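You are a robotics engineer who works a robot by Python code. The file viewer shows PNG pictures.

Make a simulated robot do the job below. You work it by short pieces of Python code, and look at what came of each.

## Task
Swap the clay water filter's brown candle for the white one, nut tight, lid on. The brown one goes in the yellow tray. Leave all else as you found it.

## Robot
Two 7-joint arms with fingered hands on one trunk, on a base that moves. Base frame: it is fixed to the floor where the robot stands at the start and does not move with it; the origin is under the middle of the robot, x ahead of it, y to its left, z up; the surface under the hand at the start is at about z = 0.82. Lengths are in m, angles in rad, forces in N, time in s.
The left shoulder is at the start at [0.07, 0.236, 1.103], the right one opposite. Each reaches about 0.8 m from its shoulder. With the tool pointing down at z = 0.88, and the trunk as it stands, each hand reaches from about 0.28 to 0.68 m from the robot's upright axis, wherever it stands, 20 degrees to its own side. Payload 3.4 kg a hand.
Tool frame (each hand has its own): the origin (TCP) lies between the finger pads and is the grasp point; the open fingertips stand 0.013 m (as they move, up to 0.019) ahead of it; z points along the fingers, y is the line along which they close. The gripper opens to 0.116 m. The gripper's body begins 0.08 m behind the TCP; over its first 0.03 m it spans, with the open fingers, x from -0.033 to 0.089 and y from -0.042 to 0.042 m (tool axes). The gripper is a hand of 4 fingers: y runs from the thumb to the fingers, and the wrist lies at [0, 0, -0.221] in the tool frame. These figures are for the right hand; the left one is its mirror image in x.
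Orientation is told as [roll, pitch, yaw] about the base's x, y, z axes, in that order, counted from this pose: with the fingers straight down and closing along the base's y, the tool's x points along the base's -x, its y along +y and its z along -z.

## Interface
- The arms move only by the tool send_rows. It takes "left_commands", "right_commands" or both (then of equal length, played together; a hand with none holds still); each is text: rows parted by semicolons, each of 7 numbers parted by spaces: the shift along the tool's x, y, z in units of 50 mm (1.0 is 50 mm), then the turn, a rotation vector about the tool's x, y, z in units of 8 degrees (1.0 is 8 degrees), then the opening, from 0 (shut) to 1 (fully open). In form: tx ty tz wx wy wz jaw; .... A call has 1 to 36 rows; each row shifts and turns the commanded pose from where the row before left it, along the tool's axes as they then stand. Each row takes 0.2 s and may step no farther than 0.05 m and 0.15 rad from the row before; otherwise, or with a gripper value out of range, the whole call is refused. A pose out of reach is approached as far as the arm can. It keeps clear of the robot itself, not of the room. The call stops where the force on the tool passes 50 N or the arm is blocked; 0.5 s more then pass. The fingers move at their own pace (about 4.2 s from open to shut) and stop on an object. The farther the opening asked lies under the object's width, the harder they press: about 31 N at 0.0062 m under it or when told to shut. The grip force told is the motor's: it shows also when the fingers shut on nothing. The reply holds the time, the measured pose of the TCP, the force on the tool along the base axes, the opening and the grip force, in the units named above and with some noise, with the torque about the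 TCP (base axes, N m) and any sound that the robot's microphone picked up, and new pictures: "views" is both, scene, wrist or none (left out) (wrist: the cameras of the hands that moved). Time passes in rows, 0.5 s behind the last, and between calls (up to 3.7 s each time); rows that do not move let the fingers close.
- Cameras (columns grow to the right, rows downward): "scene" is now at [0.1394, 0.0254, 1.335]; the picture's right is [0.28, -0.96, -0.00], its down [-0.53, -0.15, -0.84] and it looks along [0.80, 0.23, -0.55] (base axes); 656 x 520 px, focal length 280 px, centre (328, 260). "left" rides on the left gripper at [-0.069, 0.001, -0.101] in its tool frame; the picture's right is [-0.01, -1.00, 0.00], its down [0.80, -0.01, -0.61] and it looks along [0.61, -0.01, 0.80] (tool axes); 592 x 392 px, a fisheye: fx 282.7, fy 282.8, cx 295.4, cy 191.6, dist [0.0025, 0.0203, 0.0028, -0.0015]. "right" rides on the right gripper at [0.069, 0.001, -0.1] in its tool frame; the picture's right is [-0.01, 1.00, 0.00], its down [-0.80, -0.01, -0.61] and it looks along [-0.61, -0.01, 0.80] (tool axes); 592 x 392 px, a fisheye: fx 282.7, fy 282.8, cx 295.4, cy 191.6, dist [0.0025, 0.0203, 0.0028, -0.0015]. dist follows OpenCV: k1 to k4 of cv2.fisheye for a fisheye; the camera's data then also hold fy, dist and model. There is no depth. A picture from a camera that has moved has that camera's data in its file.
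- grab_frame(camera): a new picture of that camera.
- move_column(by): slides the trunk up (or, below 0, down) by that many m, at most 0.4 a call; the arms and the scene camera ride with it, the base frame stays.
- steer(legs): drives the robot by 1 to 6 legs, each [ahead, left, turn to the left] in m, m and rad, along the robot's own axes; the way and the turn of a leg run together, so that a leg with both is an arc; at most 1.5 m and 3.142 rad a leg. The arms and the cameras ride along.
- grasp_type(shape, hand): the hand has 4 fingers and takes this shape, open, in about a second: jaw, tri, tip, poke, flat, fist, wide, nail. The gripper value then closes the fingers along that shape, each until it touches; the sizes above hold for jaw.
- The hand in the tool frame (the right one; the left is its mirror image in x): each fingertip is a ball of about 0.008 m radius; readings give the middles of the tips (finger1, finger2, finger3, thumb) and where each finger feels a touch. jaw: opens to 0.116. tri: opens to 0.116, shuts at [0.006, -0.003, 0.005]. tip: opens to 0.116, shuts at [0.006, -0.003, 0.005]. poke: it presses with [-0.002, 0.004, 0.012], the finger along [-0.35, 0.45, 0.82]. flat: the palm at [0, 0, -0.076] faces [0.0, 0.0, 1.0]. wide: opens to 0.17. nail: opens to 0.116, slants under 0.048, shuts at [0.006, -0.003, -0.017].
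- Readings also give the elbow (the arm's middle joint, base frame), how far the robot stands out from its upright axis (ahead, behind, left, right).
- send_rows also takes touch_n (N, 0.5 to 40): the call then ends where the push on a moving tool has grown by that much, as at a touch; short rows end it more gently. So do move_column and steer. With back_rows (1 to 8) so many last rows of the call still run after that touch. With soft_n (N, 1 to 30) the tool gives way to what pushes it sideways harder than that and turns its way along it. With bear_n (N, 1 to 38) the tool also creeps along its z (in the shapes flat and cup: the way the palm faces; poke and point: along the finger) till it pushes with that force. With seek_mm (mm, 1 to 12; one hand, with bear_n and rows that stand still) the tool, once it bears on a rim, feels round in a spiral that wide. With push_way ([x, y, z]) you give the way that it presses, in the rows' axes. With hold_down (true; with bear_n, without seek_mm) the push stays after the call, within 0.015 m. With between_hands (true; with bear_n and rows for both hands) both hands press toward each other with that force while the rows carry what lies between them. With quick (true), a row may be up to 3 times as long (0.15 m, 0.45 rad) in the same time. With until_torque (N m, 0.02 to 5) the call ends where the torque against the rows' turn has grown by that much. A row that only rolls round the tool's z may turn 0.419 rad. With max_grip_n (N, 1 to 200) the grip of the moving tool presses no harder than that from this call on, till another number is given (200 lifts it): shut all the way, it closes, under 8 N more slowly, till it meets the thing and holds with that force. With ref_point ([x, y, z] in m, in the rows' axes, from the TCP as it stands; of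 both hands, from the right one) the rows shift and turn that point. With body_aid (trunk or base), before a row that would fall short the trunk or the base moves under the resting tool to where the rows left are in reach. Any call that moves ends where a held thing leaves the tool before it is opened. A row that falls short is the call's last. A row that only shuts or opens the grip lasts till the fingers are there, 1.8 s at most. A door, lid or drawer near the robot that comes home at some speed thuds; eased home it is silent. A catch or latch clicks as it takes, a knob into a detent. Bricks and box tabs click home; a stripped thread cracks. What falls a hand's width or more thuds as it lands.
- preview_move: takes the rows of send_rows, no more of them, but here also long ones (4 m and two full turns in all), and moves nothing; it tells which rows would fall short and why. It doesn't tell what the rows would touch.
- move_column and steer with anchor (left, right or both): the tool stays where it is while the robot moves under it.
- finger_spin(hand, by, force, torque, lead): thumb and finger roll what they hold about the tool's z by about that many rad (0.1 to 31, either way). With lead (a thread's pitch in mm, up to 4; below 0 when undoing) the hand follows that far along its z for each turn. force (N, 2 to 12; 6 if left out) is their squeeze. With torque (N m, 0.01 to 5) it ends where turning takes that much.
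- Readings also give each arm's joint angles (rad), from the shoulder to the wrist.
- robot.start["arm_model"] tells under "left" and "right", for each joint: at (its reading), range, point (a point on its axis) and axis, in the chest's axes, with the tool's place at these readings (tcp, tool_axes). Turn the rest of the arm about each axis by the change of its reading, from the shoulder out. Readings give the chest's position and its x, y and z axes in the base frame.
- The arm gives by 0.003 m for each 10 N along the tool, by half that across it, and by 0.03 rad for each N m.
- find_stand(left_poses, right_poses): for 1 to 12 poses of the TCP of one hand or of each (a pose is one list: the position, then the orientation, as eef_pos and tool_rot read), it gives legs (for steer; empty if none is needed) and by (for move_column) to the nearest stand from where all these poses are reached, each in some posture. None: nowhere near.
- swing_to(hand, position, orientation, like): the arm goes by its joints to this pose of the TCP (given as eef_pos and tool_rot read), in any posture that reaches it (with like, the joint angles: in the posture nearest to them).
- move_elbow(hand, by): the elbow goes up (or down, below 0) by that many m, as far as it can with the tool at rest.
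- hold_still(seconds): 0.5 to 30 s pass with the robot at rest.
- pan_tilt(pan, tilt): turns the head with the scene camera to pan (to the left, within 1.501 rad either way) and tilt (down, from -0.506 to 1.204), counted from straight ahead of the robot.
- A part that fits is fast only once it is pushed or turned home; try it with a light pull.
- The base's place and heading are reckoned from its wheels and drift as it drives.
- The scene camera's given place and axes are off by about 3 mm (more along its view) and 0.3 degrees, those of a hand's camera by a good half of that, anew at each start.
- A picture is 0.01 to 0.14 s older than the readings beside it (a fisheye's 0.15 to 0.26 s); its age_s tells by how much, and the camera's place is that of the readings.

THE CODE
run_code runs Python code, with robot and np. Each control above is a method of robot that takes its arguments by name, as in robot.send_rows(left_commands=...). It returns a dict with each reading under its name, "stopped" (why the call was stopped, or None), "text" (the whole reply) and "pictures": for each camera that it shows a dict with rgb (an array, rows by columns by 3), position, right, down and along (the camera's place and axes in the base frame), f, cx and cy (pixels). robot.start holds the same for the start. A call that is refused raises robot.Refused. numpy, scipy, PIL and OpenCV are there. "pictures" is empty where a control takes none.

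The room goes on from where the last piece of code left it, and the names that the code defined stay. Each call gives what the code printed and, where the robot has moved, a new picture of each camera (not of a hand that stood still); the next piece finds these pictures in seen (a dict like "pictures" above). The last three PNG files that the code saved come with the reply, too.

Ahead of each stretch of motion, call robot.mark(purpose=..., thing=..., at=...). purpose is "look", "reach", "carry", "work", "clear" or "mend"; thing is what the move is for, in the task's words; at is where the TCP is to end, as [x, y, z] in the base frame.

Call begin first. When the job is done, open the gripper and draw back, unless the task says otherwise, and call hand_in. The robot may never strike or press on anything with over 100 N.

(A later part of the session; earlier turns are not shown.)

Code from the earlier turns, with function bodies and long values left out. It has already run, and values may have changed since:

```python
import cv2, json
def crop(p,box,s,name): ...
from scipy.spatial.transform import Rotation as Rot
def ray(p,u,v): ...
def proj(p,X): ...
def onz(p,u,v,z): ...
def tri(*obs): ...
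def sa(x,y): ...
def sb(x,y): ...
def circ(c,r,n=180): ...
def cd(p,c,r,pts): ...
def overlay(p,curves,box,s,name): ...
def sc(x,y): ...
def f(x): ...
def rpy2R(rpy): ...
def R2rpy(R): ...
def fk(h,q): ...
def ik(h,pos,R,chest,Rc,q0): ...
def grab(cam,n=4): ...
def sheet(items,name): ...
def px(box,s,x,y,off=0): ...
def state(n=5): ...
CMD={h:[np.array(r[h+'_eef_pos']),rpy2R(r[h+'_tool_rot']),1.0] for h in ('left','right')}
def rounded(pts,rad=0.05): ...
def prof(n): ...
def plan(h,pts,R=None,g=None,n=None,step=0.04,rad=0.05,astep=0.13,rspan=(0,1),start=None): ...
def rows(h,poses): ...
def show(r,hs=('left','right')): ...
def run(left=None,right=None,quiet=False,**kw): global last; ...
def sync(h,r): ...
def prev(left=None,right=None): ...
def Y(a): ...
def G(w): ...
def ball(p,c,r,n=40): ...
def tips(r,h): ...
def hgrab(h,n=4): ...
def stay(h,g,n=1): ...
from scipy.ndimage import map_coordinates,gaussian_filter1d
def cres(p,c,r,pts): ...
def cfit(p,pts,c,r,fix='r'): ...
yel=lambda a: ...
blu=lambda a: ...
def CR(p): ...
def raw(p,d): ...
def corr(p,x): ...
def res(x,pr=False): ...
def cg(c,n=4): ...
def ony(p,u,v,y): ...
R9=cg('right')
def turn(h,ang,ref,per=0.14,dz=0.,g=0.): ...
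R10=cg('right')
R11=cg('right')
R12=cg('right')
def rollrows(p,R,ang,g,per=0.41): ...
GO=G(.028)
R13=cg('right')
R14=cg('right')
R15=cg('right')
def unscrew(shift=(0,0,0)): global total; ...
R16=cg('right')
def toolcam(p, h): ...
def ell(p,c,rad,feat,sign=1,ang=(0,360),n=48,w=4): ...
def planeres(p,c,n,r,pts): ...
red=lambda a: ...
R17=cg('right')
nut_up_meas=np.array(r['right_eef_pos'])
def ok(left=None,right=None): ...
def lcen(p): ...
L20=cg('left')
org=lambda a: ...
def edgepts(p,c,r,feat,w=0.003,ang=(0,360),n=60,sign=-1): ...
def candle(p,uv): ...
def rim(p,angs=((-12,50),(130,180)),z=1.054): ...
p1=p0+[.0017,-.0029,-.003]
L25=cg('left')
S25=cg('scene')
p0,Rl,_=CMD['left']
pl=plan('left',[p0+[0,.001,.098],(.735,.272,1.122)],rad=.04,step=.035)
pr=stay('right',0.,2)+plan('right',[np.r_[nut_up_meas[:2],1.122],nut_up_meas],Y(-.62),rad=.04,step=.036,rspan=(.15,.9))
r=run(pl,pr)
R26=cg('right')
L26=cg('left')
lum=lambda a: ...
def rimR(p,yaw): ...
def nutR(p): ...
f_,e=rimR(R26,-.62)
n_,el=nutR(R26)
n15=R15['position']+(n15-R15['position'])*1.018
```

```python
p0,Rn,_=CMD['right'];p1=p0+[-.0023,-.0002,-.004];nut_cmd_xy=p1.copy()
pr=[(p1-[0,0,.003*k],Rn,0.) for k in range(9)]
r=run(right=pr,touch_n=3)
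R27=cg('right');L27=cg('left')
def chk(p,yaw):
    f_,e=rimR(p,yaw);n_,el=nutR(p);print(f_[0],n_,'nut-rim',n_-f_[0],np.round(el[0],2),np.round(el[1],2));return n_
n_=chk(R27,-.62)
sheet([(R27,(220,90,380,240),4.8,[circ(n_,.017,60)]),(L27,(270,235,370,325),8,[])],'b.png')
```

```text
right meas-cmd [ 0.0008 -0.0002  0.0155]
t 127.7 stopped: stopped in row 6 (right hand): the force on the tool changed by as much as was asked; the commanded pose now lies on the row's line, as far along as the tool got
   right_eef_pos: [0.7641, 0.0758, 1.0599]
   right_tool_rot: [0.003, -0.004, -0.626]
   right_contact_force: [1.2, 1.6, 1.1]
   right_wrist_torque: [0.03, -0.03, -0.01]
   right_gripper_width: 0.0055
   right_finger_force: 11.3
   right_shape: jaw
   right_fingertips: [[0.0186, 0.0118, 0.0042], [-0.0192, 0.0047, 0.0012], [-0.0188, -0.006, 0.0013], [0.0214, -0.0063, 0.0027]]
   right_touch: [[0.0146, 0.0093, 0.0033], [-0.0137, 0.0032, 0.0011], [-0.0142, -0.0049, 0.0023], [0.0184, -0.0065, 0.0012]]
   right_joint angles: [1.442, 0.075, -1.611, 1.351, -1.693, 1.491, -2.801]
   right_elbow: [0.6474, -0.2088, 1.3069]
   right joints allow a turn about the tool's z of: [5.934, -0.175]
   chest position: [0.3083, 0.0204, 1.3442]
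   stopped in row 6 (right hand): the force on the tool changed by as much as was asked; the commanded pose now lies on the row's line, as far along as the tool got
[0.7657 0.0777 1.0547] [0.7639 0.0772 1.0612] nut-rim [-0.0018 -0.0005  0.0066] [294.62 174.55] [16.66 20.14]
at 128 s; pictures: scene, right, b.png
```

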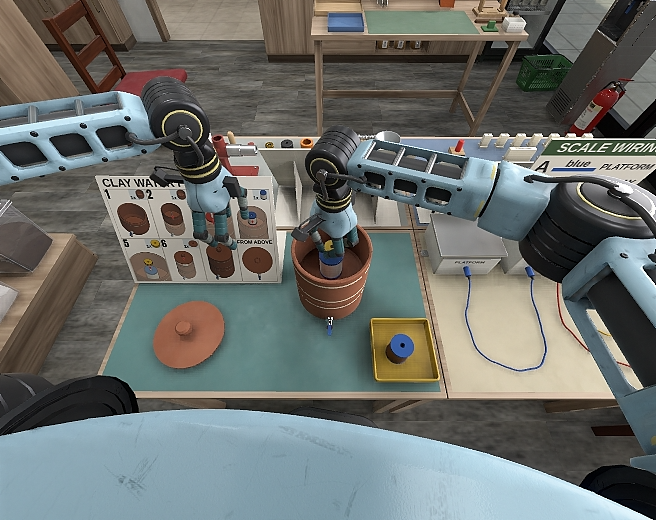

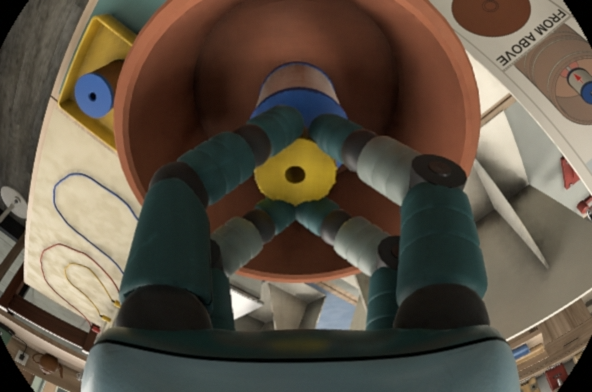

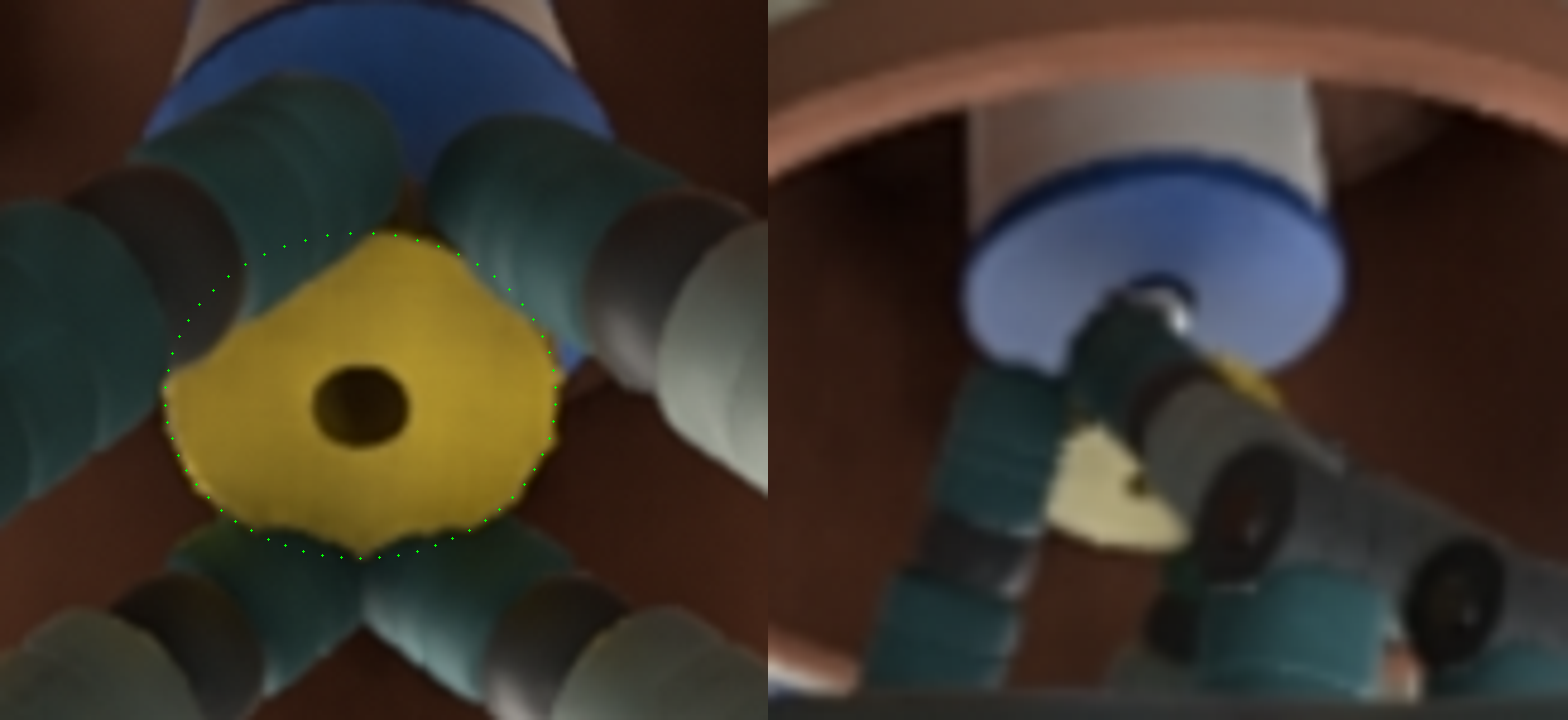

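```python
CMD['right'][1]=Rn
p0=CMD['right'][0];p1=p0+[.0007,.0012,0]
pr=[(p1-[0,0,.0017*k],Rn,0.) for k in range(8)]
r=run(right=pr,touch_n=4)
R28=cg('right');L28=cg('left')
n_=chk(R28,-.62)
sheet([(R28,(220,90,380,240),4.8,[circ(n_,.017,60)]),(L28,(270,235,370,325),8,[])],'b.png')
```

```text
right meas-cmd [ 0.0012 -0.0012  0.0019]
t 129.8 stopped: stopped in row 8 (right hand): the force on the tool changed by as much as was asked; the commanded pose now lies on the row's line, as far along as the tool got
   right_eef_pos: [0.766, 0.0758, 1.0499]
   right_tool_rot: [0.002, 0.001, -0.625]
   right_contact_force: [1.0, 0.8, 0.0]
   right_wrist_torque: [0.11, 0.16, 0.0]
   right_gripper_width: 0.0059
   right_finger_force: 9.8
   right_shape: jaw
   right_fingertips: [[0.0186, 0.0118, 0.0042], [-0.019, 0.0046, 0.0016], [-0.0194, -0.0058, 0.0024], [0.0214, -0.0063, 0.0027]]
   right_touch: [[0.0151, 0.0084, 0.0042], [-0.0147, 0.0024, 0.0009], [-0.0134, -0.0058, 0.0018], [0.0182, -0.0048, 0.0024]]
   right_joint angles: [1.428, 0.066, -1.62, 1.332, -1.698, 1.477, -2.81]
   right_elbow: [0.6496, -0.2071, 1.3046]
   right joints allow a turn about the tool's z of: [5.934, -0.175]
   chest position: [0.3084, 0.0195, 1.345]
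   stopped in row 8 (right hand): the force on the tool changed by as much as was asked; the commanded pose now lies on the row's line, as far along as the tool got
[0.7662 0.0781 1.0553] [0.7651 0.0788 1.0533] nut-rim [-0.0011  0.0007 -0.002 ] [295.02 174.59] [16.77 20.02]
at 130 s; pictures: scene, right, b.png
```

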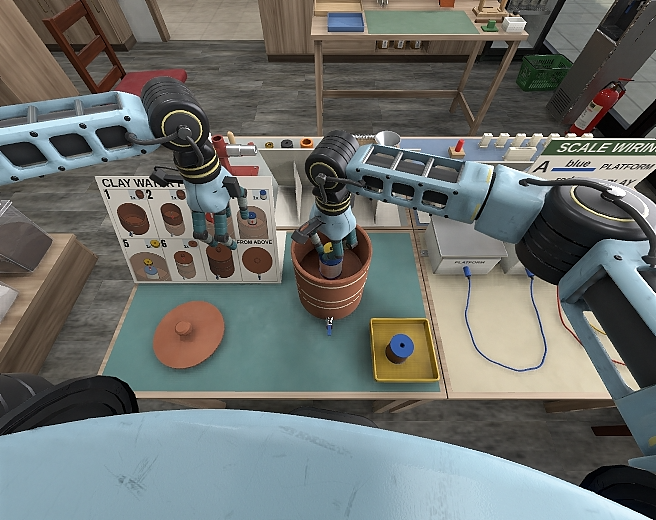

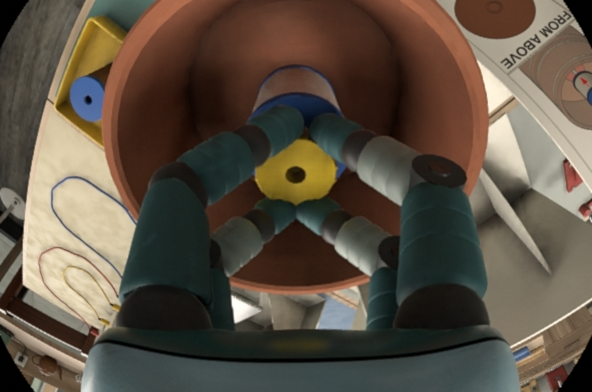

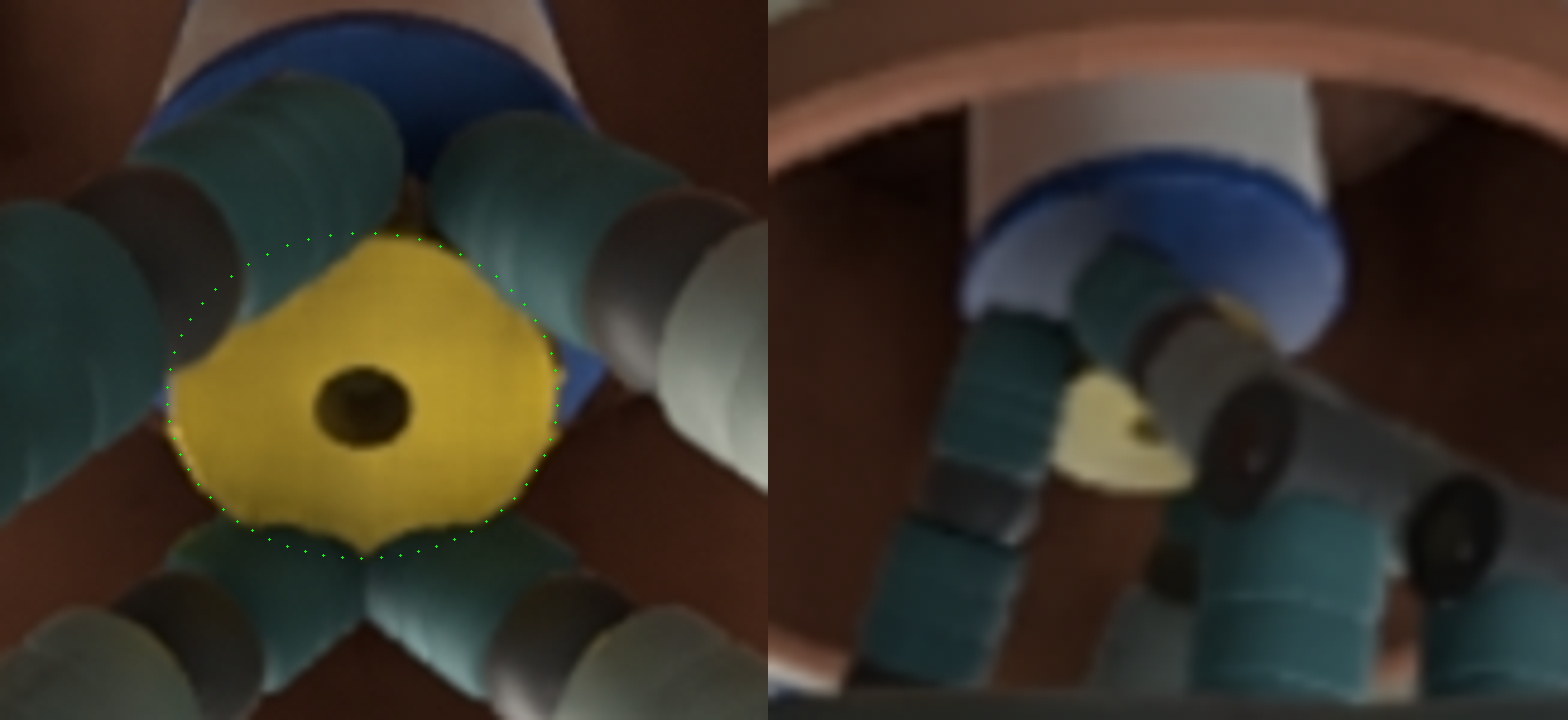

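```python
CMD['right'][1]=Rn
nutref=np.array([.0017,-.0012,0])
robot.mark(purpose='work',thing='nut',at=[.766,.077,1.046])
pr=[(p+[.0001,.0001,-.0006],R_,g) for p,R_,g in turn('right',-5.25,nutref,per=.146,dz=-.001)]
r=run(right=pr,until_torque=.25);tin=5.25
R29=cg('right');L29=cg('left')
n_=chk(R29,r['right_tool_rot'][2])
sheet([(R29,(220,90,380,240),4.8,[circ(n_,.017,60)]),(L29,(270,235,370,325),8,[])],'b.png')
```

```text
right meas-cmd [-0.0006  0.0004  0.0018]
t 137.6 stopped: None
   right_eef_pos: [0.7645, 0.0781, 1.0501]
   right_tool_rot: [-0.006, 0.001, 0.411]
   right_contact_force: [-0.1, 0.5, -1.8]
   right_wrist_torque: [-0.04, 0.17, 0.03]
   right_gripper_width: 0.0063
   right_finger_force: 10.3
   right_shape: jaw
   right_fingertips: [[0.0186, 0.0118, 0.0042], [-0.0189, 0.0043, 0.0017], [-0.0192, -0.0061, 0.0029], [0.0214, -0.0063, 0.0027]]
   right_touch: [[0.015, 0.0085, 0.0035], [-0.0141, 0.003, -0.0001], [-0.0139, -0.0049, 0.0021], [0.0178, -0.0047, 0.0025]]
   right_joint angles: [1.211, 0.031, -1.354, 1.318, -1.979, 1.67, 2.386]
   right_elbow: [0.6343, -0.196, 1.2533]
   right joints allow a turn about the tool's z of: [0.698, -5.411]
   chest position: [0.3079, 0.0201, 1.3444]
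[0.7653 0.0778 1.0557] [0.7641 0.0772 1.0525] nut-rim [-0.0012 -0.0006 -0.0032] [294.05 174.21] [17.4  19.79]
at 138 s; pictures: scene, right, b.png
```

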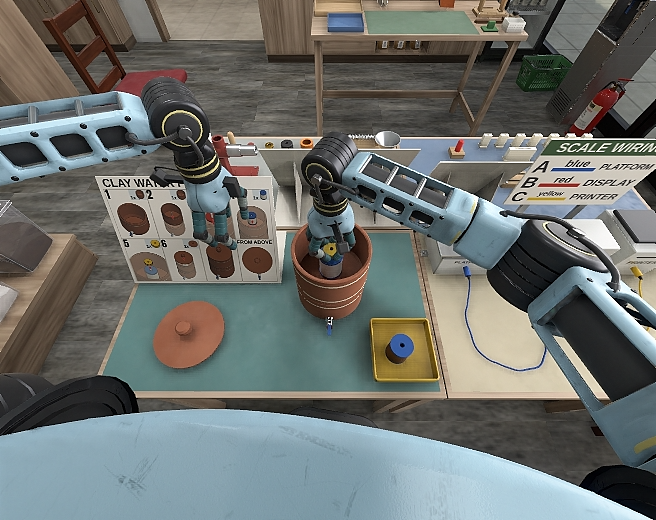

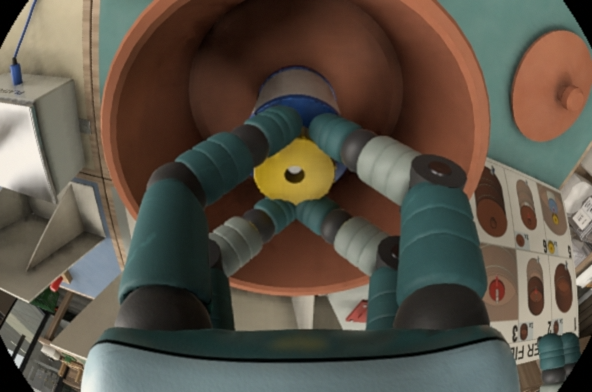

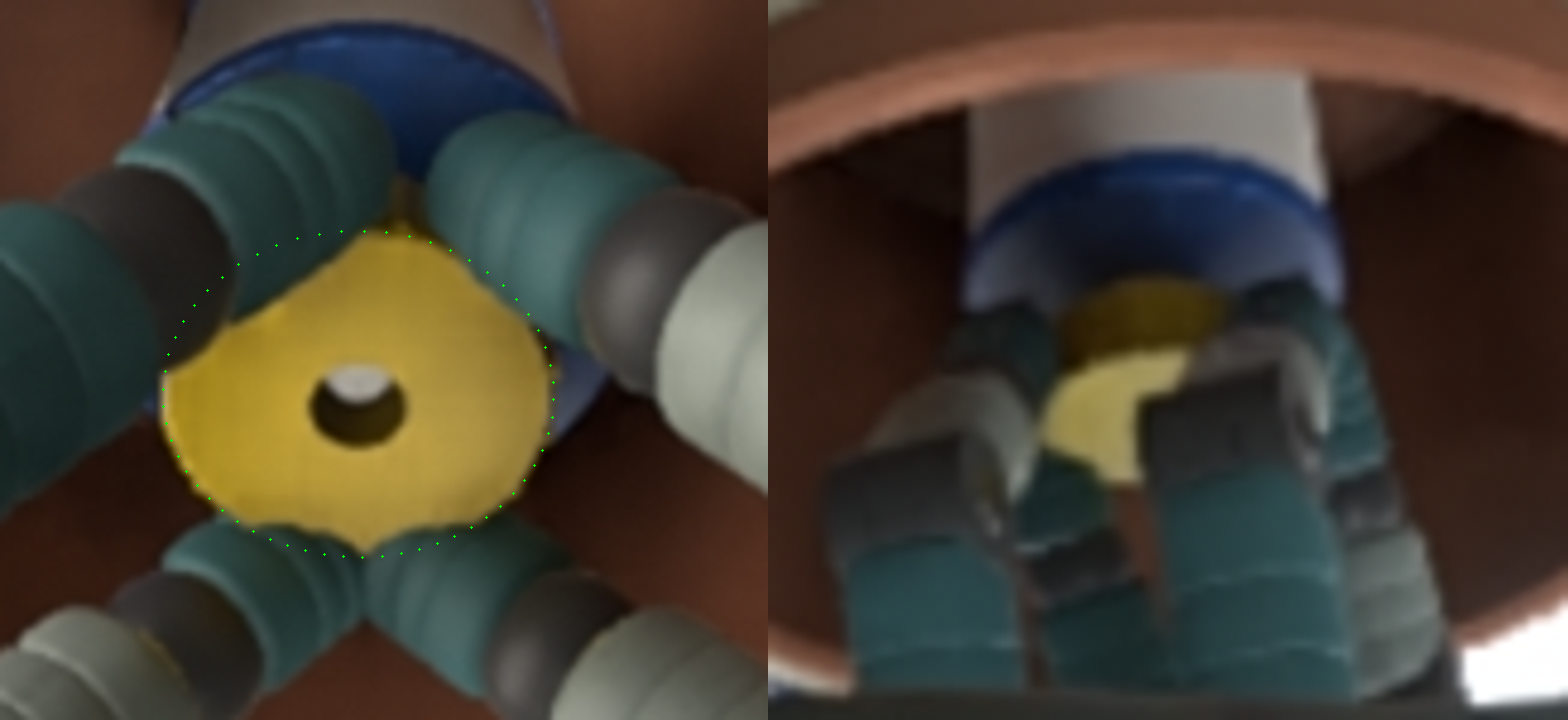

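```python
p0,Rn2,_=CMD['right'];p1=p0+Rn2@nutref;p1[2]-=.0003
pr=[(p0,Rn2,GO),(p1,Rn2,GO)]+rollrows(p1,Rn2,5.25,GO)
ok(right=pr)
r=run(right=pr)
R30=cg('right');n_=chk(R30,-.62)
e=nutR(R30)[1][0]
sheet([(R30,(220,90,380,240),4.8,[circ(n_,.017,60)])],'a.png')
if abs(e[0]-298)<2 and abs(e[1]-176.3)<2.2:
    p1,Rb,_=CMD['right']
    pr=[(p1,Rb,0.)]+rollrows(p1,Rb,-5.66,0.);ok(right=pr)
    r=run(right=pr,until_torque=.25);tin+=5.66
    R31=cg('right');L31=cg('left');n_=chk(R31,0)
    sheet([(R31,(220,90,380,240),4.8,[]),(L31,(270,235,370,325),8,[])],'b.png')
```

```text
right meas-cmd [-0.0005  0.001   0.0018]
t 141.9 stopped: None
   right_eef_pos: [0.7635, 0.0769, 1.0498]
   right_tool_rot: [-0.002, -0.003, -0.627]
   right_contact_force: [0.0, 0.0, 0.8]
   right_wrist_torque: [0.02, 0.02, 0.01]
   right_gripper_width: 0.0276
   right_finger_force: 0.0
   right_shape: jaw
   right_fingertips: [[0.0189, 0.022, 0.005], [-0.0191, 0.0221, 0.0057], [-0.0193, -0.022, 0.0054], [0.0185, -0.0215, 0.005]]
   right_joint angles: [1.447, 0.059, -1.646, 1.332, -1.677, 1.463, -2.796]
   right_elbow: [0.6462, -0.207, 1.307]
   right joints allow a turn about the tool's z of: [5.934, -0.175]
   chest position: [0.3085, 0.0195, 1.3445]
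[0.767  0.0764 1.0553] [0.7641 0.0782 1.0537] nut-rim [-0.0029  0.0018 -0.0016] [296.75 179.17] [17.17 19.01]
at 142 s; pictures: scene, right, a.png
```

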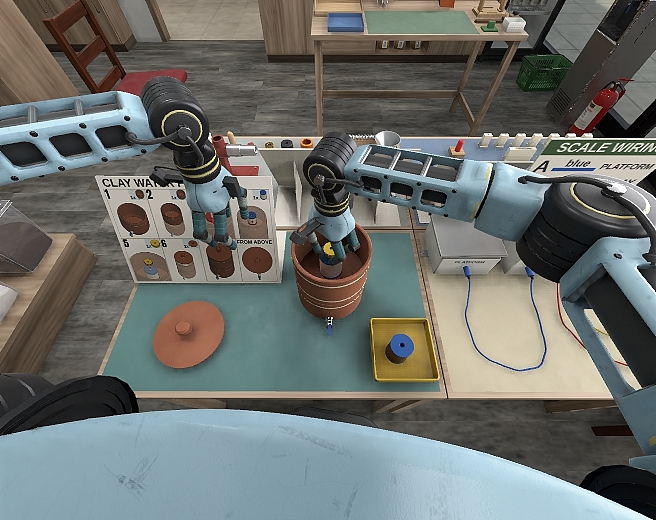

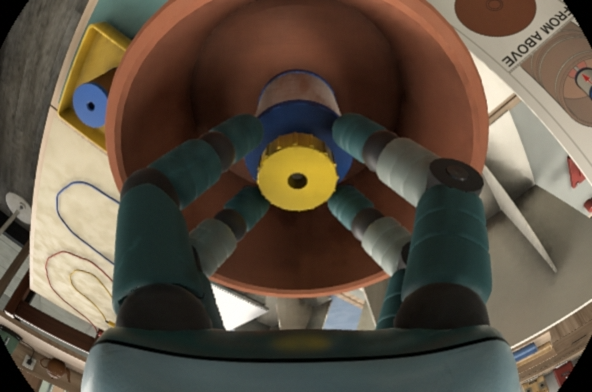

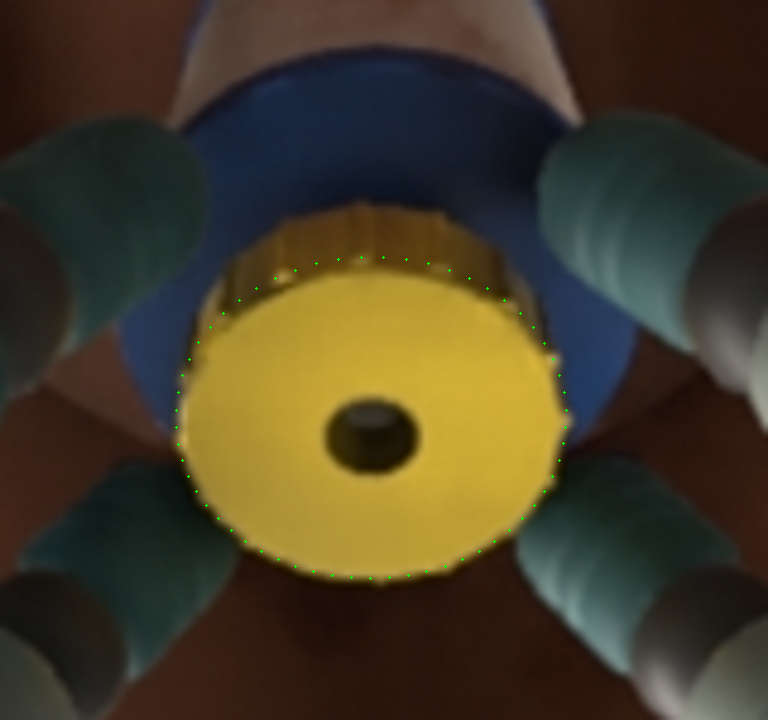

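```python
p0,Rb,_=CMD['right'];p1=p0+Rb@np.array([-.0012,-.0003,0])
pr=[(p1,Rb,G(.024)),(p1,Rb,0.)]+rollrows(p1,Rb,-5.66,0.);ok(right=pr)
r=run(right=pr,until_torque=.25);tin+=5.66
R31=cg('right');L31=cg('left');n_=chk(R31,0)
sheet([(R31,(220,90,380,240),4.8,[]),(L31,(270,235,370,325),8,[])],'b.png')
```

```text
right meas-cmd [-0.0007  0.0017  0.0013]
t 146.5 stopped: None
   right_eef_pos: [0.7641, 0.0767, 1.0493]
   right_tool_rot: [-0.003, -0.005, -0.008]
   right_contact_force: [-2.0, 3.2, 1.2]
   right_wrist_torque: [0.04, -0.03, 0.03]
   right_gripper_width: 0.0108
   right_finger_force: 14.0
   right_shape: jaw
   right_fingertips: [[0.019, 0.0105, 0.0041], [-0.0186, 0.0119, 0.004], [-0.0185, -0.0133, 0.0038], [0.0208, -0.0093, 0.0029]]
   right_touch: [[0.0151, 0.0073, 0.0047], [-0.0138, 0.0089, 0.0042], [-0.0146, -0.0089, 0.0035], [0.0151, -0.0066, 0.0032]]
   right_joint angles: [1.176, 0.04, -1.316, 1.337, -2.021, 1.693, 2.798]
   right_elbow: [0.628, -0.2002, 1.2482]
   right joints allow a turn about the tool's z of: [0.524, -5.76]
   chest position: [0.3075, 0.0203, 1.3449]
[0.7666 0.0785 1.0553] [0.7642 0.0783 1.052 ] nut-rim [-0.0024 -0.0001 -0.0032] [296.47 178.54] [16.7  19.57]
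at 147 s; pictures: scene, right, b.png
```

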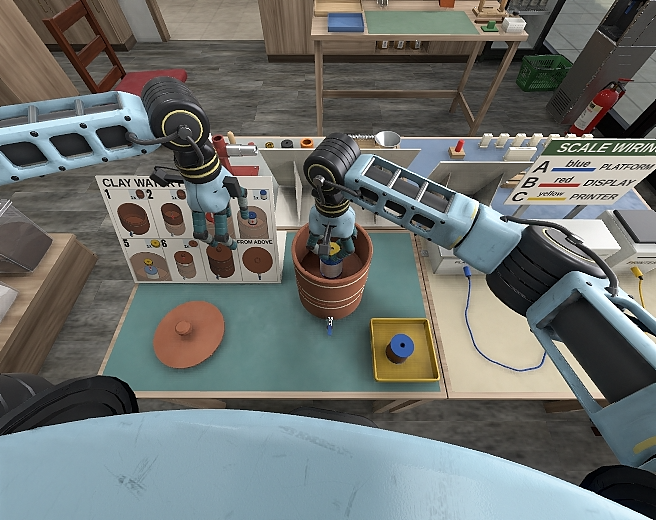

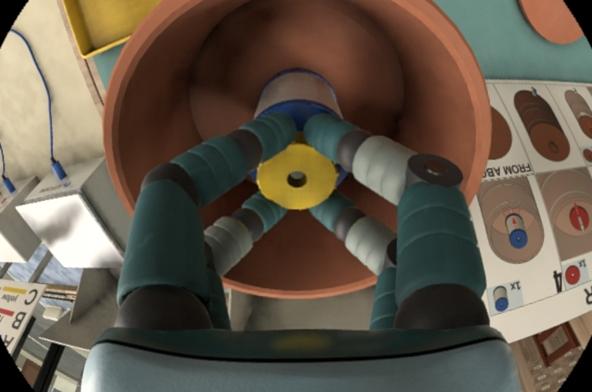

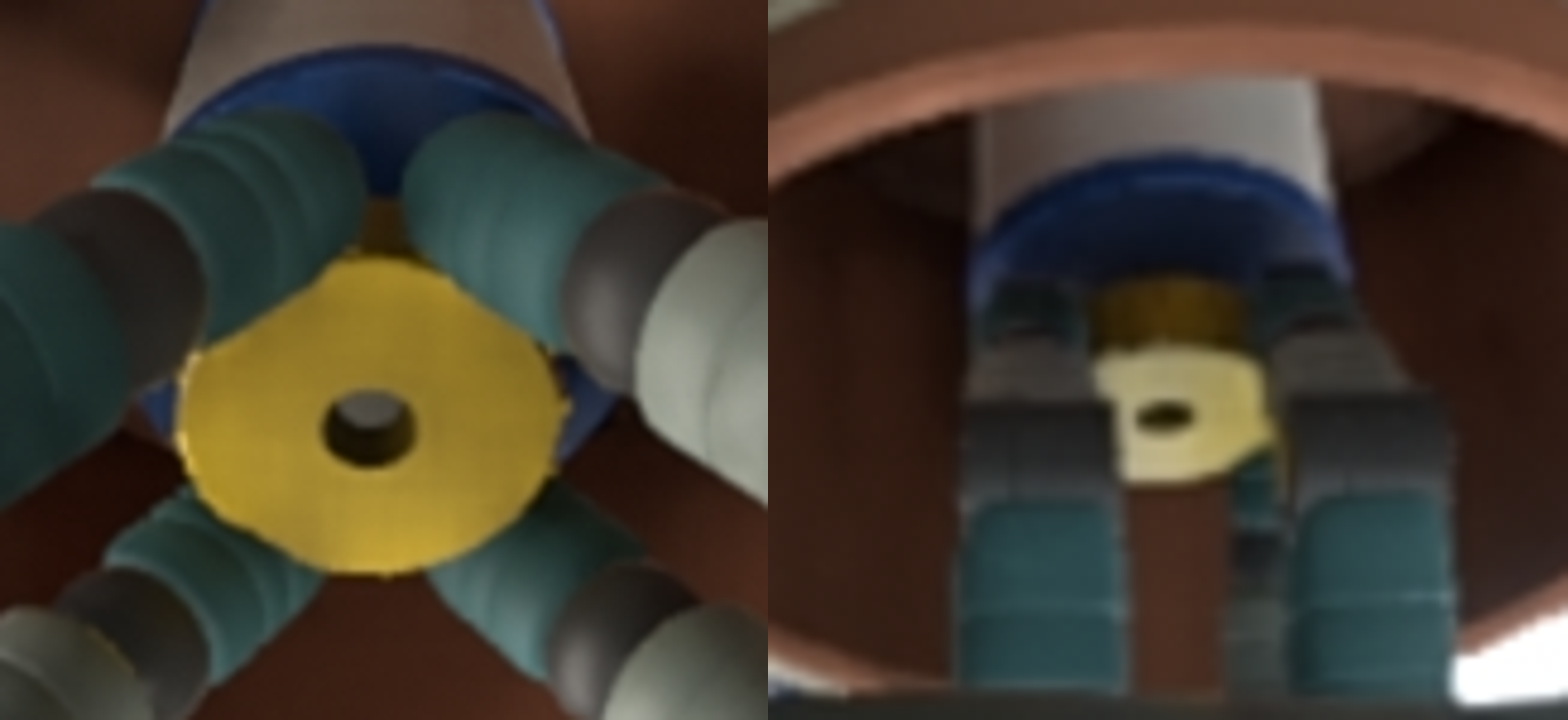

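```python
def screw(shift,ut=.25,back=5.66,fwd=5.66,per=.41,**kw):
    global tin
    p0,Rn,_=CMD['right'];p1=p0+np.array(shift)
    pr=[(p0,Rn,GO),(p1,Rn,GO)]+rollrows(p1,Rn,back,GO);ok(right=pr)
    r=run(right=pr,quiet=True);assert not r['stopped'];Rb=CMD['right'][1]
    pr=[(p1,Rb,0.)]+rollrows(p1,Rb,-fwd,0.,per);ok(right=pr)
    r=run(right=pr,quiet=True,until_torque=ut,**kw);tin+=fwd
    print(r['t'],r['stopped'],r['right_eef_pos'],r['right_tool_rot'],r['right_contact_force'],r['right_wrist_torque'],r['right_gripper_width']);return r
ims=[]
for i in range(2):
    F=np.array(r['right_contact_force'])
    r=screw((F[0]*.00007,F[1]*.00007,-.0008))
    p=cg('right');chk(p,r['right_tool_rot'][2]);ims.append((p,(220,90,380,240),4.8,[]))
    if r['stopped']: break
show(r,('right',));R33=p;L33=cg('left')
sheet(ims,'a.png');sheet([(L33,(235,220,405,325),8,[])],'b.png')
```

```text
155.5 None [0.7654, 0.0758, 1.0474] [-0.006, -0.002, -0.01] [-1.4, 2.9, -5.4] [0.03, -0.04, 0.03] 0.0102
[0.7665 0.0787 1.0555] [0.764  0.078  1.0504] nut-rim [-0.0025 -0.0007 -0.0051] [297.38 178.18] [16.22 22.55]
165.8 None [0.7632, 0.0761, 1.0462] [-0.009, -0.001, 0.002] [-1.8, 0.5, -0.7] [-0.02, 0.0, 0.06] 0.0077
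[0.7663 0.0776 1.0552] [0.7634 0.0774 1.05  ] nut-rim [-0.003  -0.0002 -0.0052] [297.48 178.69] [16.86 19.68]
t 165.8 stopped: None
   right_eef_pos: [0.7632, 0.0761, 1.0462]
   right_tool_rot: [-0.009, -0.001, 0.002]
   right_contact_force: [-1.8, 0.5, -0.7]
   right_wrist_torque: [-0.02, 0.0, 0.06]
   right_gripper_width: 0.0077
   right_finger_force: 13.8
   right_shape: jaw
   right_fingertips: [[0.0194, 0.0083, 0.0045], [-0.0193, 0.0135, 0.0047], [-0.0194, -0.0129, 0.0037], [0.0198, -0.0081, 0.0034]]
   right_touch: [[0.0131, 0.006, 0.0048], [-0.014, 0.01, 0.0046], [-0.0143, -0.0109, 0.0038], [0.0151, -0.0056, 0.0032]]
   right_joint angles: [1.185, 0.038, -1.332, 1.33, -2.005, 1.686, 2.791]
   right_elbow: [0.6291, -0.2001, 1.249]
   right joints allow a turn about the tool's z of: [0.524, -5.76]
   chest position: [0.3086, 0.0206, 1.345]
at 166 s; pictures: scene, a.png, b.png
```

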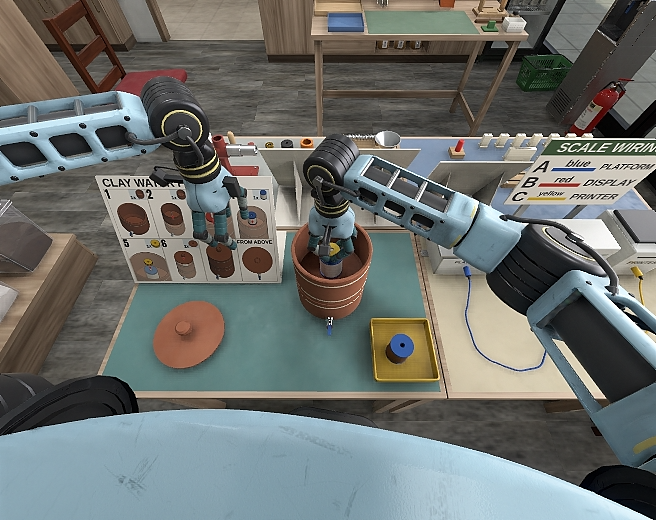

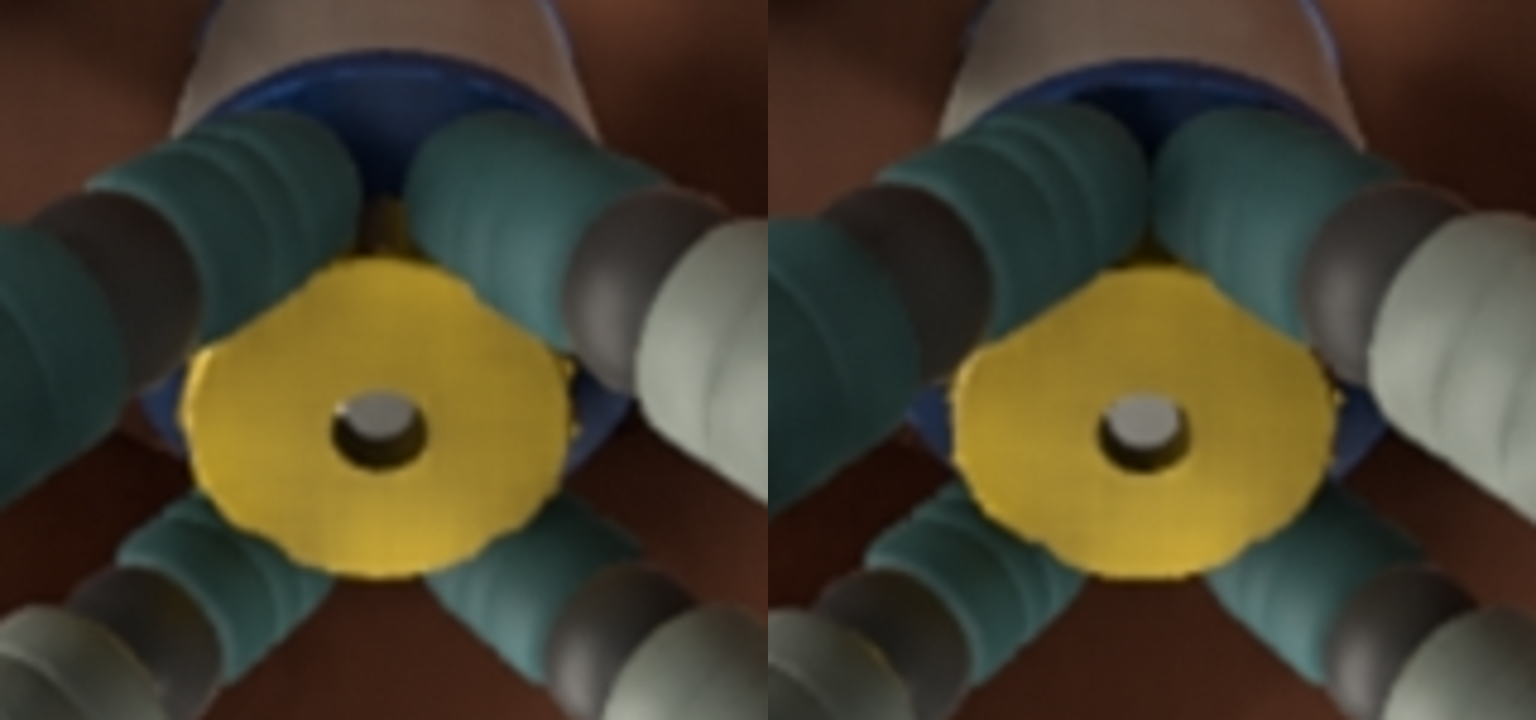

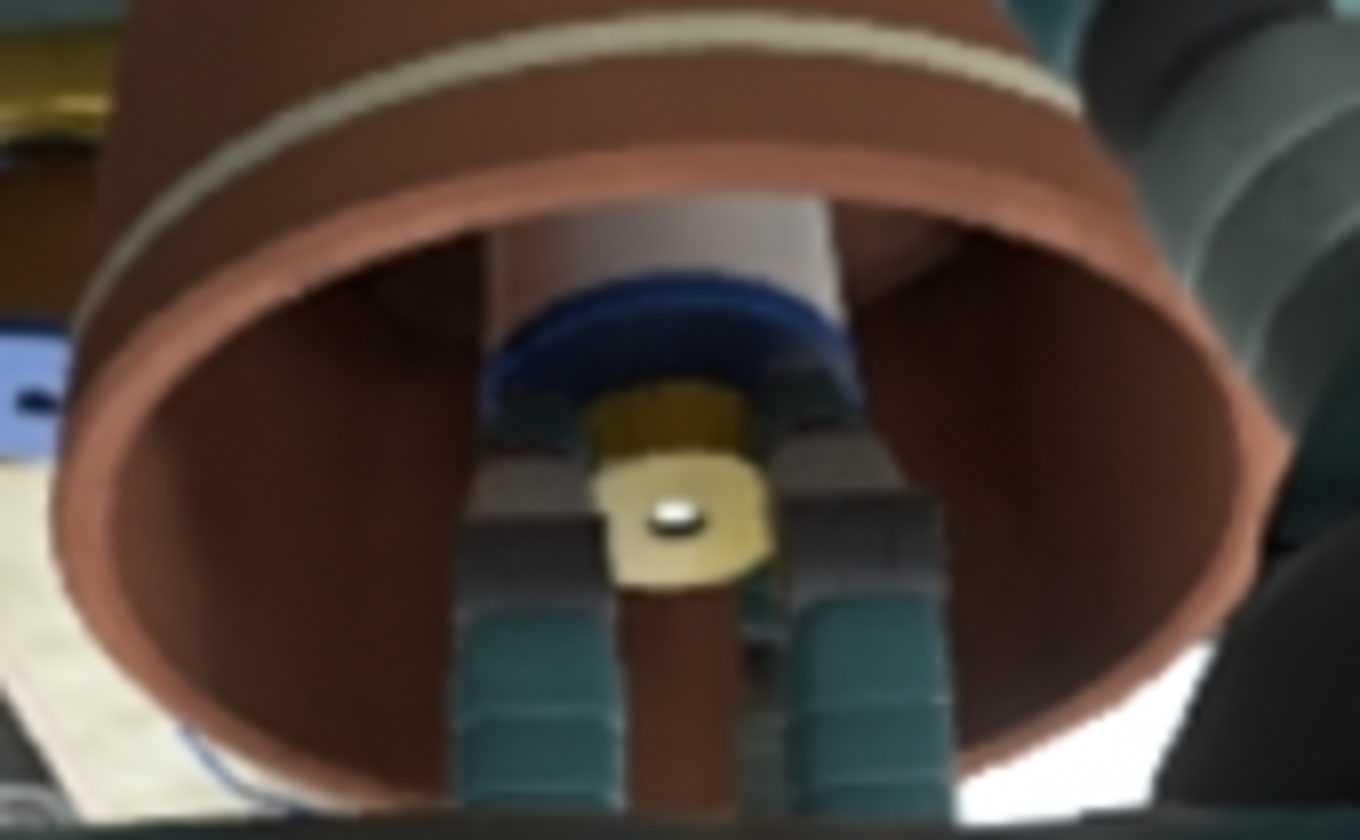

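```python
def depth(p,u,v):
    vs=np.linspace(v-3,v+14,171);a=p['rgb'].astype(float)
    B=np.mean([map_coordinates(a[...,2],[vs,vs*0+u+d],order=3) for d in (-1,0,1)],0);Rr_=np.mean([map_coordinates(a.mean(-1),[vs,vs*0+u+d],order=3) for d in (-1,0,1)],0)
    g=gaussian_filter1d(Rr_,4,order=1);i2=np.argmax(g);i1=np.argmin(g[:i2]);return round(vs[i2]-vs[i1],2)
for nm,p,uv in (('0',R9,(299,179.5)),('.42',R10,(298.3,178.7)),('2.16',R11,(297.5,179.5)),('5.66',R12,(297.7,179)),('5.66',R13,(297.1,175)),('11.3',R14,(297.5,175.5)),('17',R15,(298.4,174)),('in2',R31,(296.5,176)),('in3',ims[0][0],(298.5,178)),('now',R33,(297.8,179))): print(nm,depth(p,*uv))
```

```text
0 4.6
.42 4.5
2.16 5.3
5.66 6.2
5.66 6.0
11.3 7.5
17 8.7
in2 8.6
in3 7.1
now 5.6
at 166 s; pictures: none, as the robot has not moved
```

```python
p0,Rn,_=CMD['right'];p1=p0+[.0002,0,-.0003]
pr=[(p0,Rn,GO),(p1,Rn,GO)]+rollrows(p1,Rn,5.66,GO);ok(right=pr)
r=run(right=pr,quiet=True);assert not r['stopped'];Rb=CMD['right'][1]
R34=cg('right');L34=cg('left');S34=cg('scene');chk(R34,-.62)
pr=[(p1,Rb,0.)]+rollrows(p1,Rb,-2.4,0.,.41)
pr+=rollrows(p1,pr[-1][1],-.5,0.,.26)
pr+=rollrows(p1,pr[-1][1],-2.76,0.,.13);ok(right=pr)
r=run(right=pr,until_torque=.2,max_grip_n=25)
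R35=cg('right');L35=cg('left');S35=cg('scene');n_,el=nutR(R35);print(el,depth(R35,*el[0]))
sheet([(R35,(220,90,380,240),4.8,[]),(L35,(270,235,370,325),8,[])],'b.png')
```

```text
[0.7669 0.077  1.0549] [0.7642 0.0788 1.0506] nut-rim [-0.0027  0.0017 -0.0043] [298.67 176.16] [16.35 19.71]
right meas-cmd [ 0.0003  0.0012 -0.    ]
t 175.7 stopped: stopped in row 18 (right hand): the torque grew by the amount asked; the commanded pose is now the measured one
   right_eef_pos: [0.7651, 0.0766, 1.0461]
   right_tool_rot: [-0.005, 0.004, 1.713]
   right_contact_force: [1.6, -0.2, 0.3]
   right_wrist_torque: [0.04, 0.02, 0.06]
   right_gripper_width: 0.0093
   right_finger_force: 24.9
   right_shape: jaw
   right_fingertips: [[0.02, 0.0103, 0.0034], [-0.0187, 0.0095, 0.0028], [-0.0192, -0.0089, 0.0036], [0.0203, -0.0091, 0.0033]]
   right_touch: [[0.0148, 0.008, 0.003], [-0.0153, 0.0067, 0.0025], [-0.0153, -0.0076, 0.0033], [0.0158, -0.0062, 0.0032]]
   right_joint angles: [1.304, 0.063, -1.48, 1.337, -1.854, 1.576, 1.121]
   right_elbow: [0.6444, -0.2049, 1.2729]
   right joints allow a turn about the tool's z of: [1.92, -4.014]
   chest position: [0.3087, 0.0204, 1.3428]
   stopped in row 18 (right hand): the torque grew by the amount asked; the commanded pose is now the measured one
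((297.6819763183594, 176.85533142089844), (16.589832305908203, 20.167978286743164), 87.9297866821289) 4.2
at 176 s; pictures: scene, right, b.png
```

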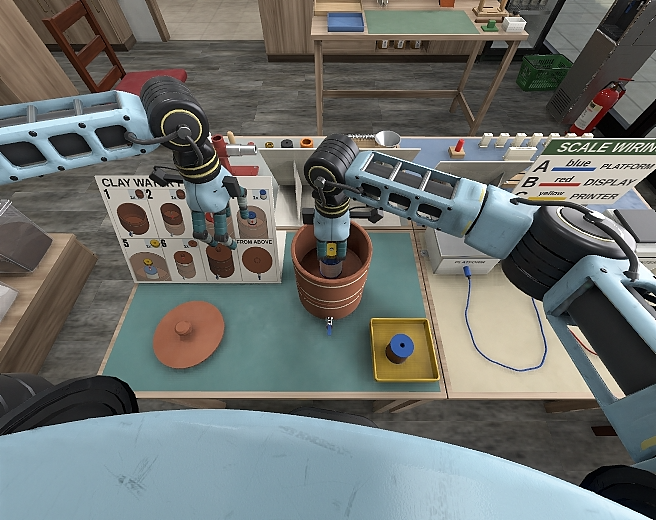

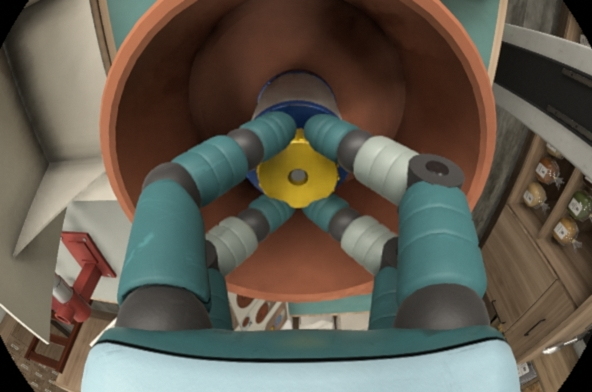

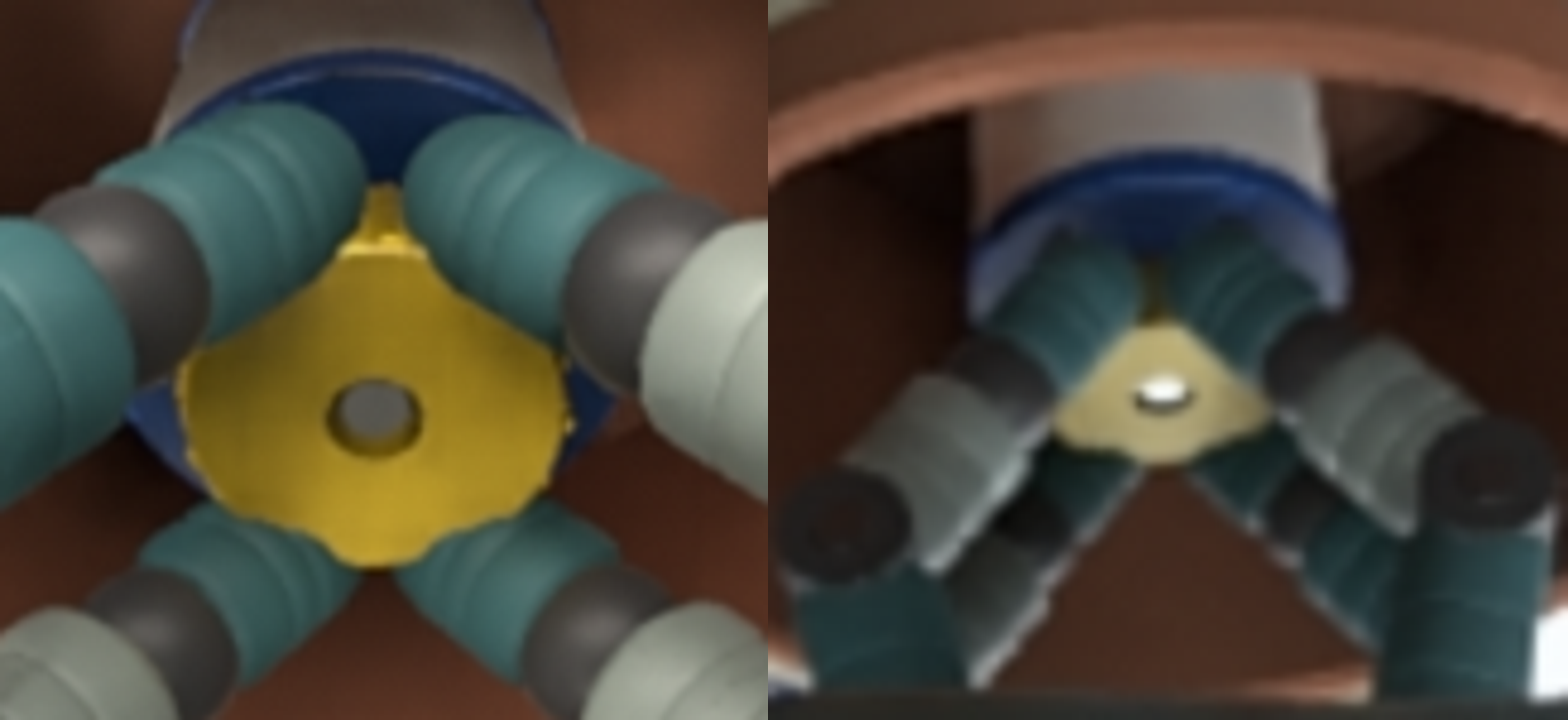

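```python
p1,Rb,_=CMD['right']
pr=[(p1,Rb@Rot.from_euler('z',.025*k).as_matrix(),0.) for k in range(1,11)]
r=run(right=pr,until_torque=.35)
R36=cg('right');L36=cg('left');S36=cg('scene');n_,el=nutR(R36);print(el,depth(R36,*el[0]))
sheet([(R35,(90,0,510,310),1.85,[]),(R36,(90,0,510,310),1.85,[])],'a.png')
sheet([(L35,(225,120,405,325),4.3,[]),(L36,(225,120,405,325),4.3,[])],'b.png')
```

```text
right meas-cmd [-0.0003  0.      0.    ]
t 179.1 stopped: None
   right_eef_pos: [0.7648, 0.0766, 1.0461]
   right_tool_rot: [-0.003, 0.003, 1.48]
   right_contact_force: [2.3, -0.2, -0.5]
   right_wrist_torque: [-0.02, -0.05, 0.28]
   right_gripper_width: 0.0096
   right_finger_force: 24.9
   right_shape: jaw
   right_fingertips: [[0.0188, 0.0082, 0.0034], [-0.0187, 0.0095, 0.0028], [-0.0192, -0.0089, 0.0036], [0.0186, -0.011, 0.0039]]
   right_touch: [[0.0148, 0.0077, 0.0025], [-0.0158, 0.0077, 0.0029], [-0.0152, -0.0065, 0.0027], [0.0161, -0.0067, 0.0029]]
   right_joint angles: [1.293, 0.061, -1.466, 1.337, -1.866, 1.588, 1.353]
   right_elbow: [0.6418, -0.2037, 1.2737]
   right joints allow a turn about the tool's z of: [1.745, -4.363]
   chest position: [0.3091, 0.0204, 1.3427]
((297.18218994140625, 176.9563751220703), (16.79242515563965, 20.080869674682617), 89.02564239501953) 4.6
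at 179 s; pictures: scene, right, a.png, b.png
```

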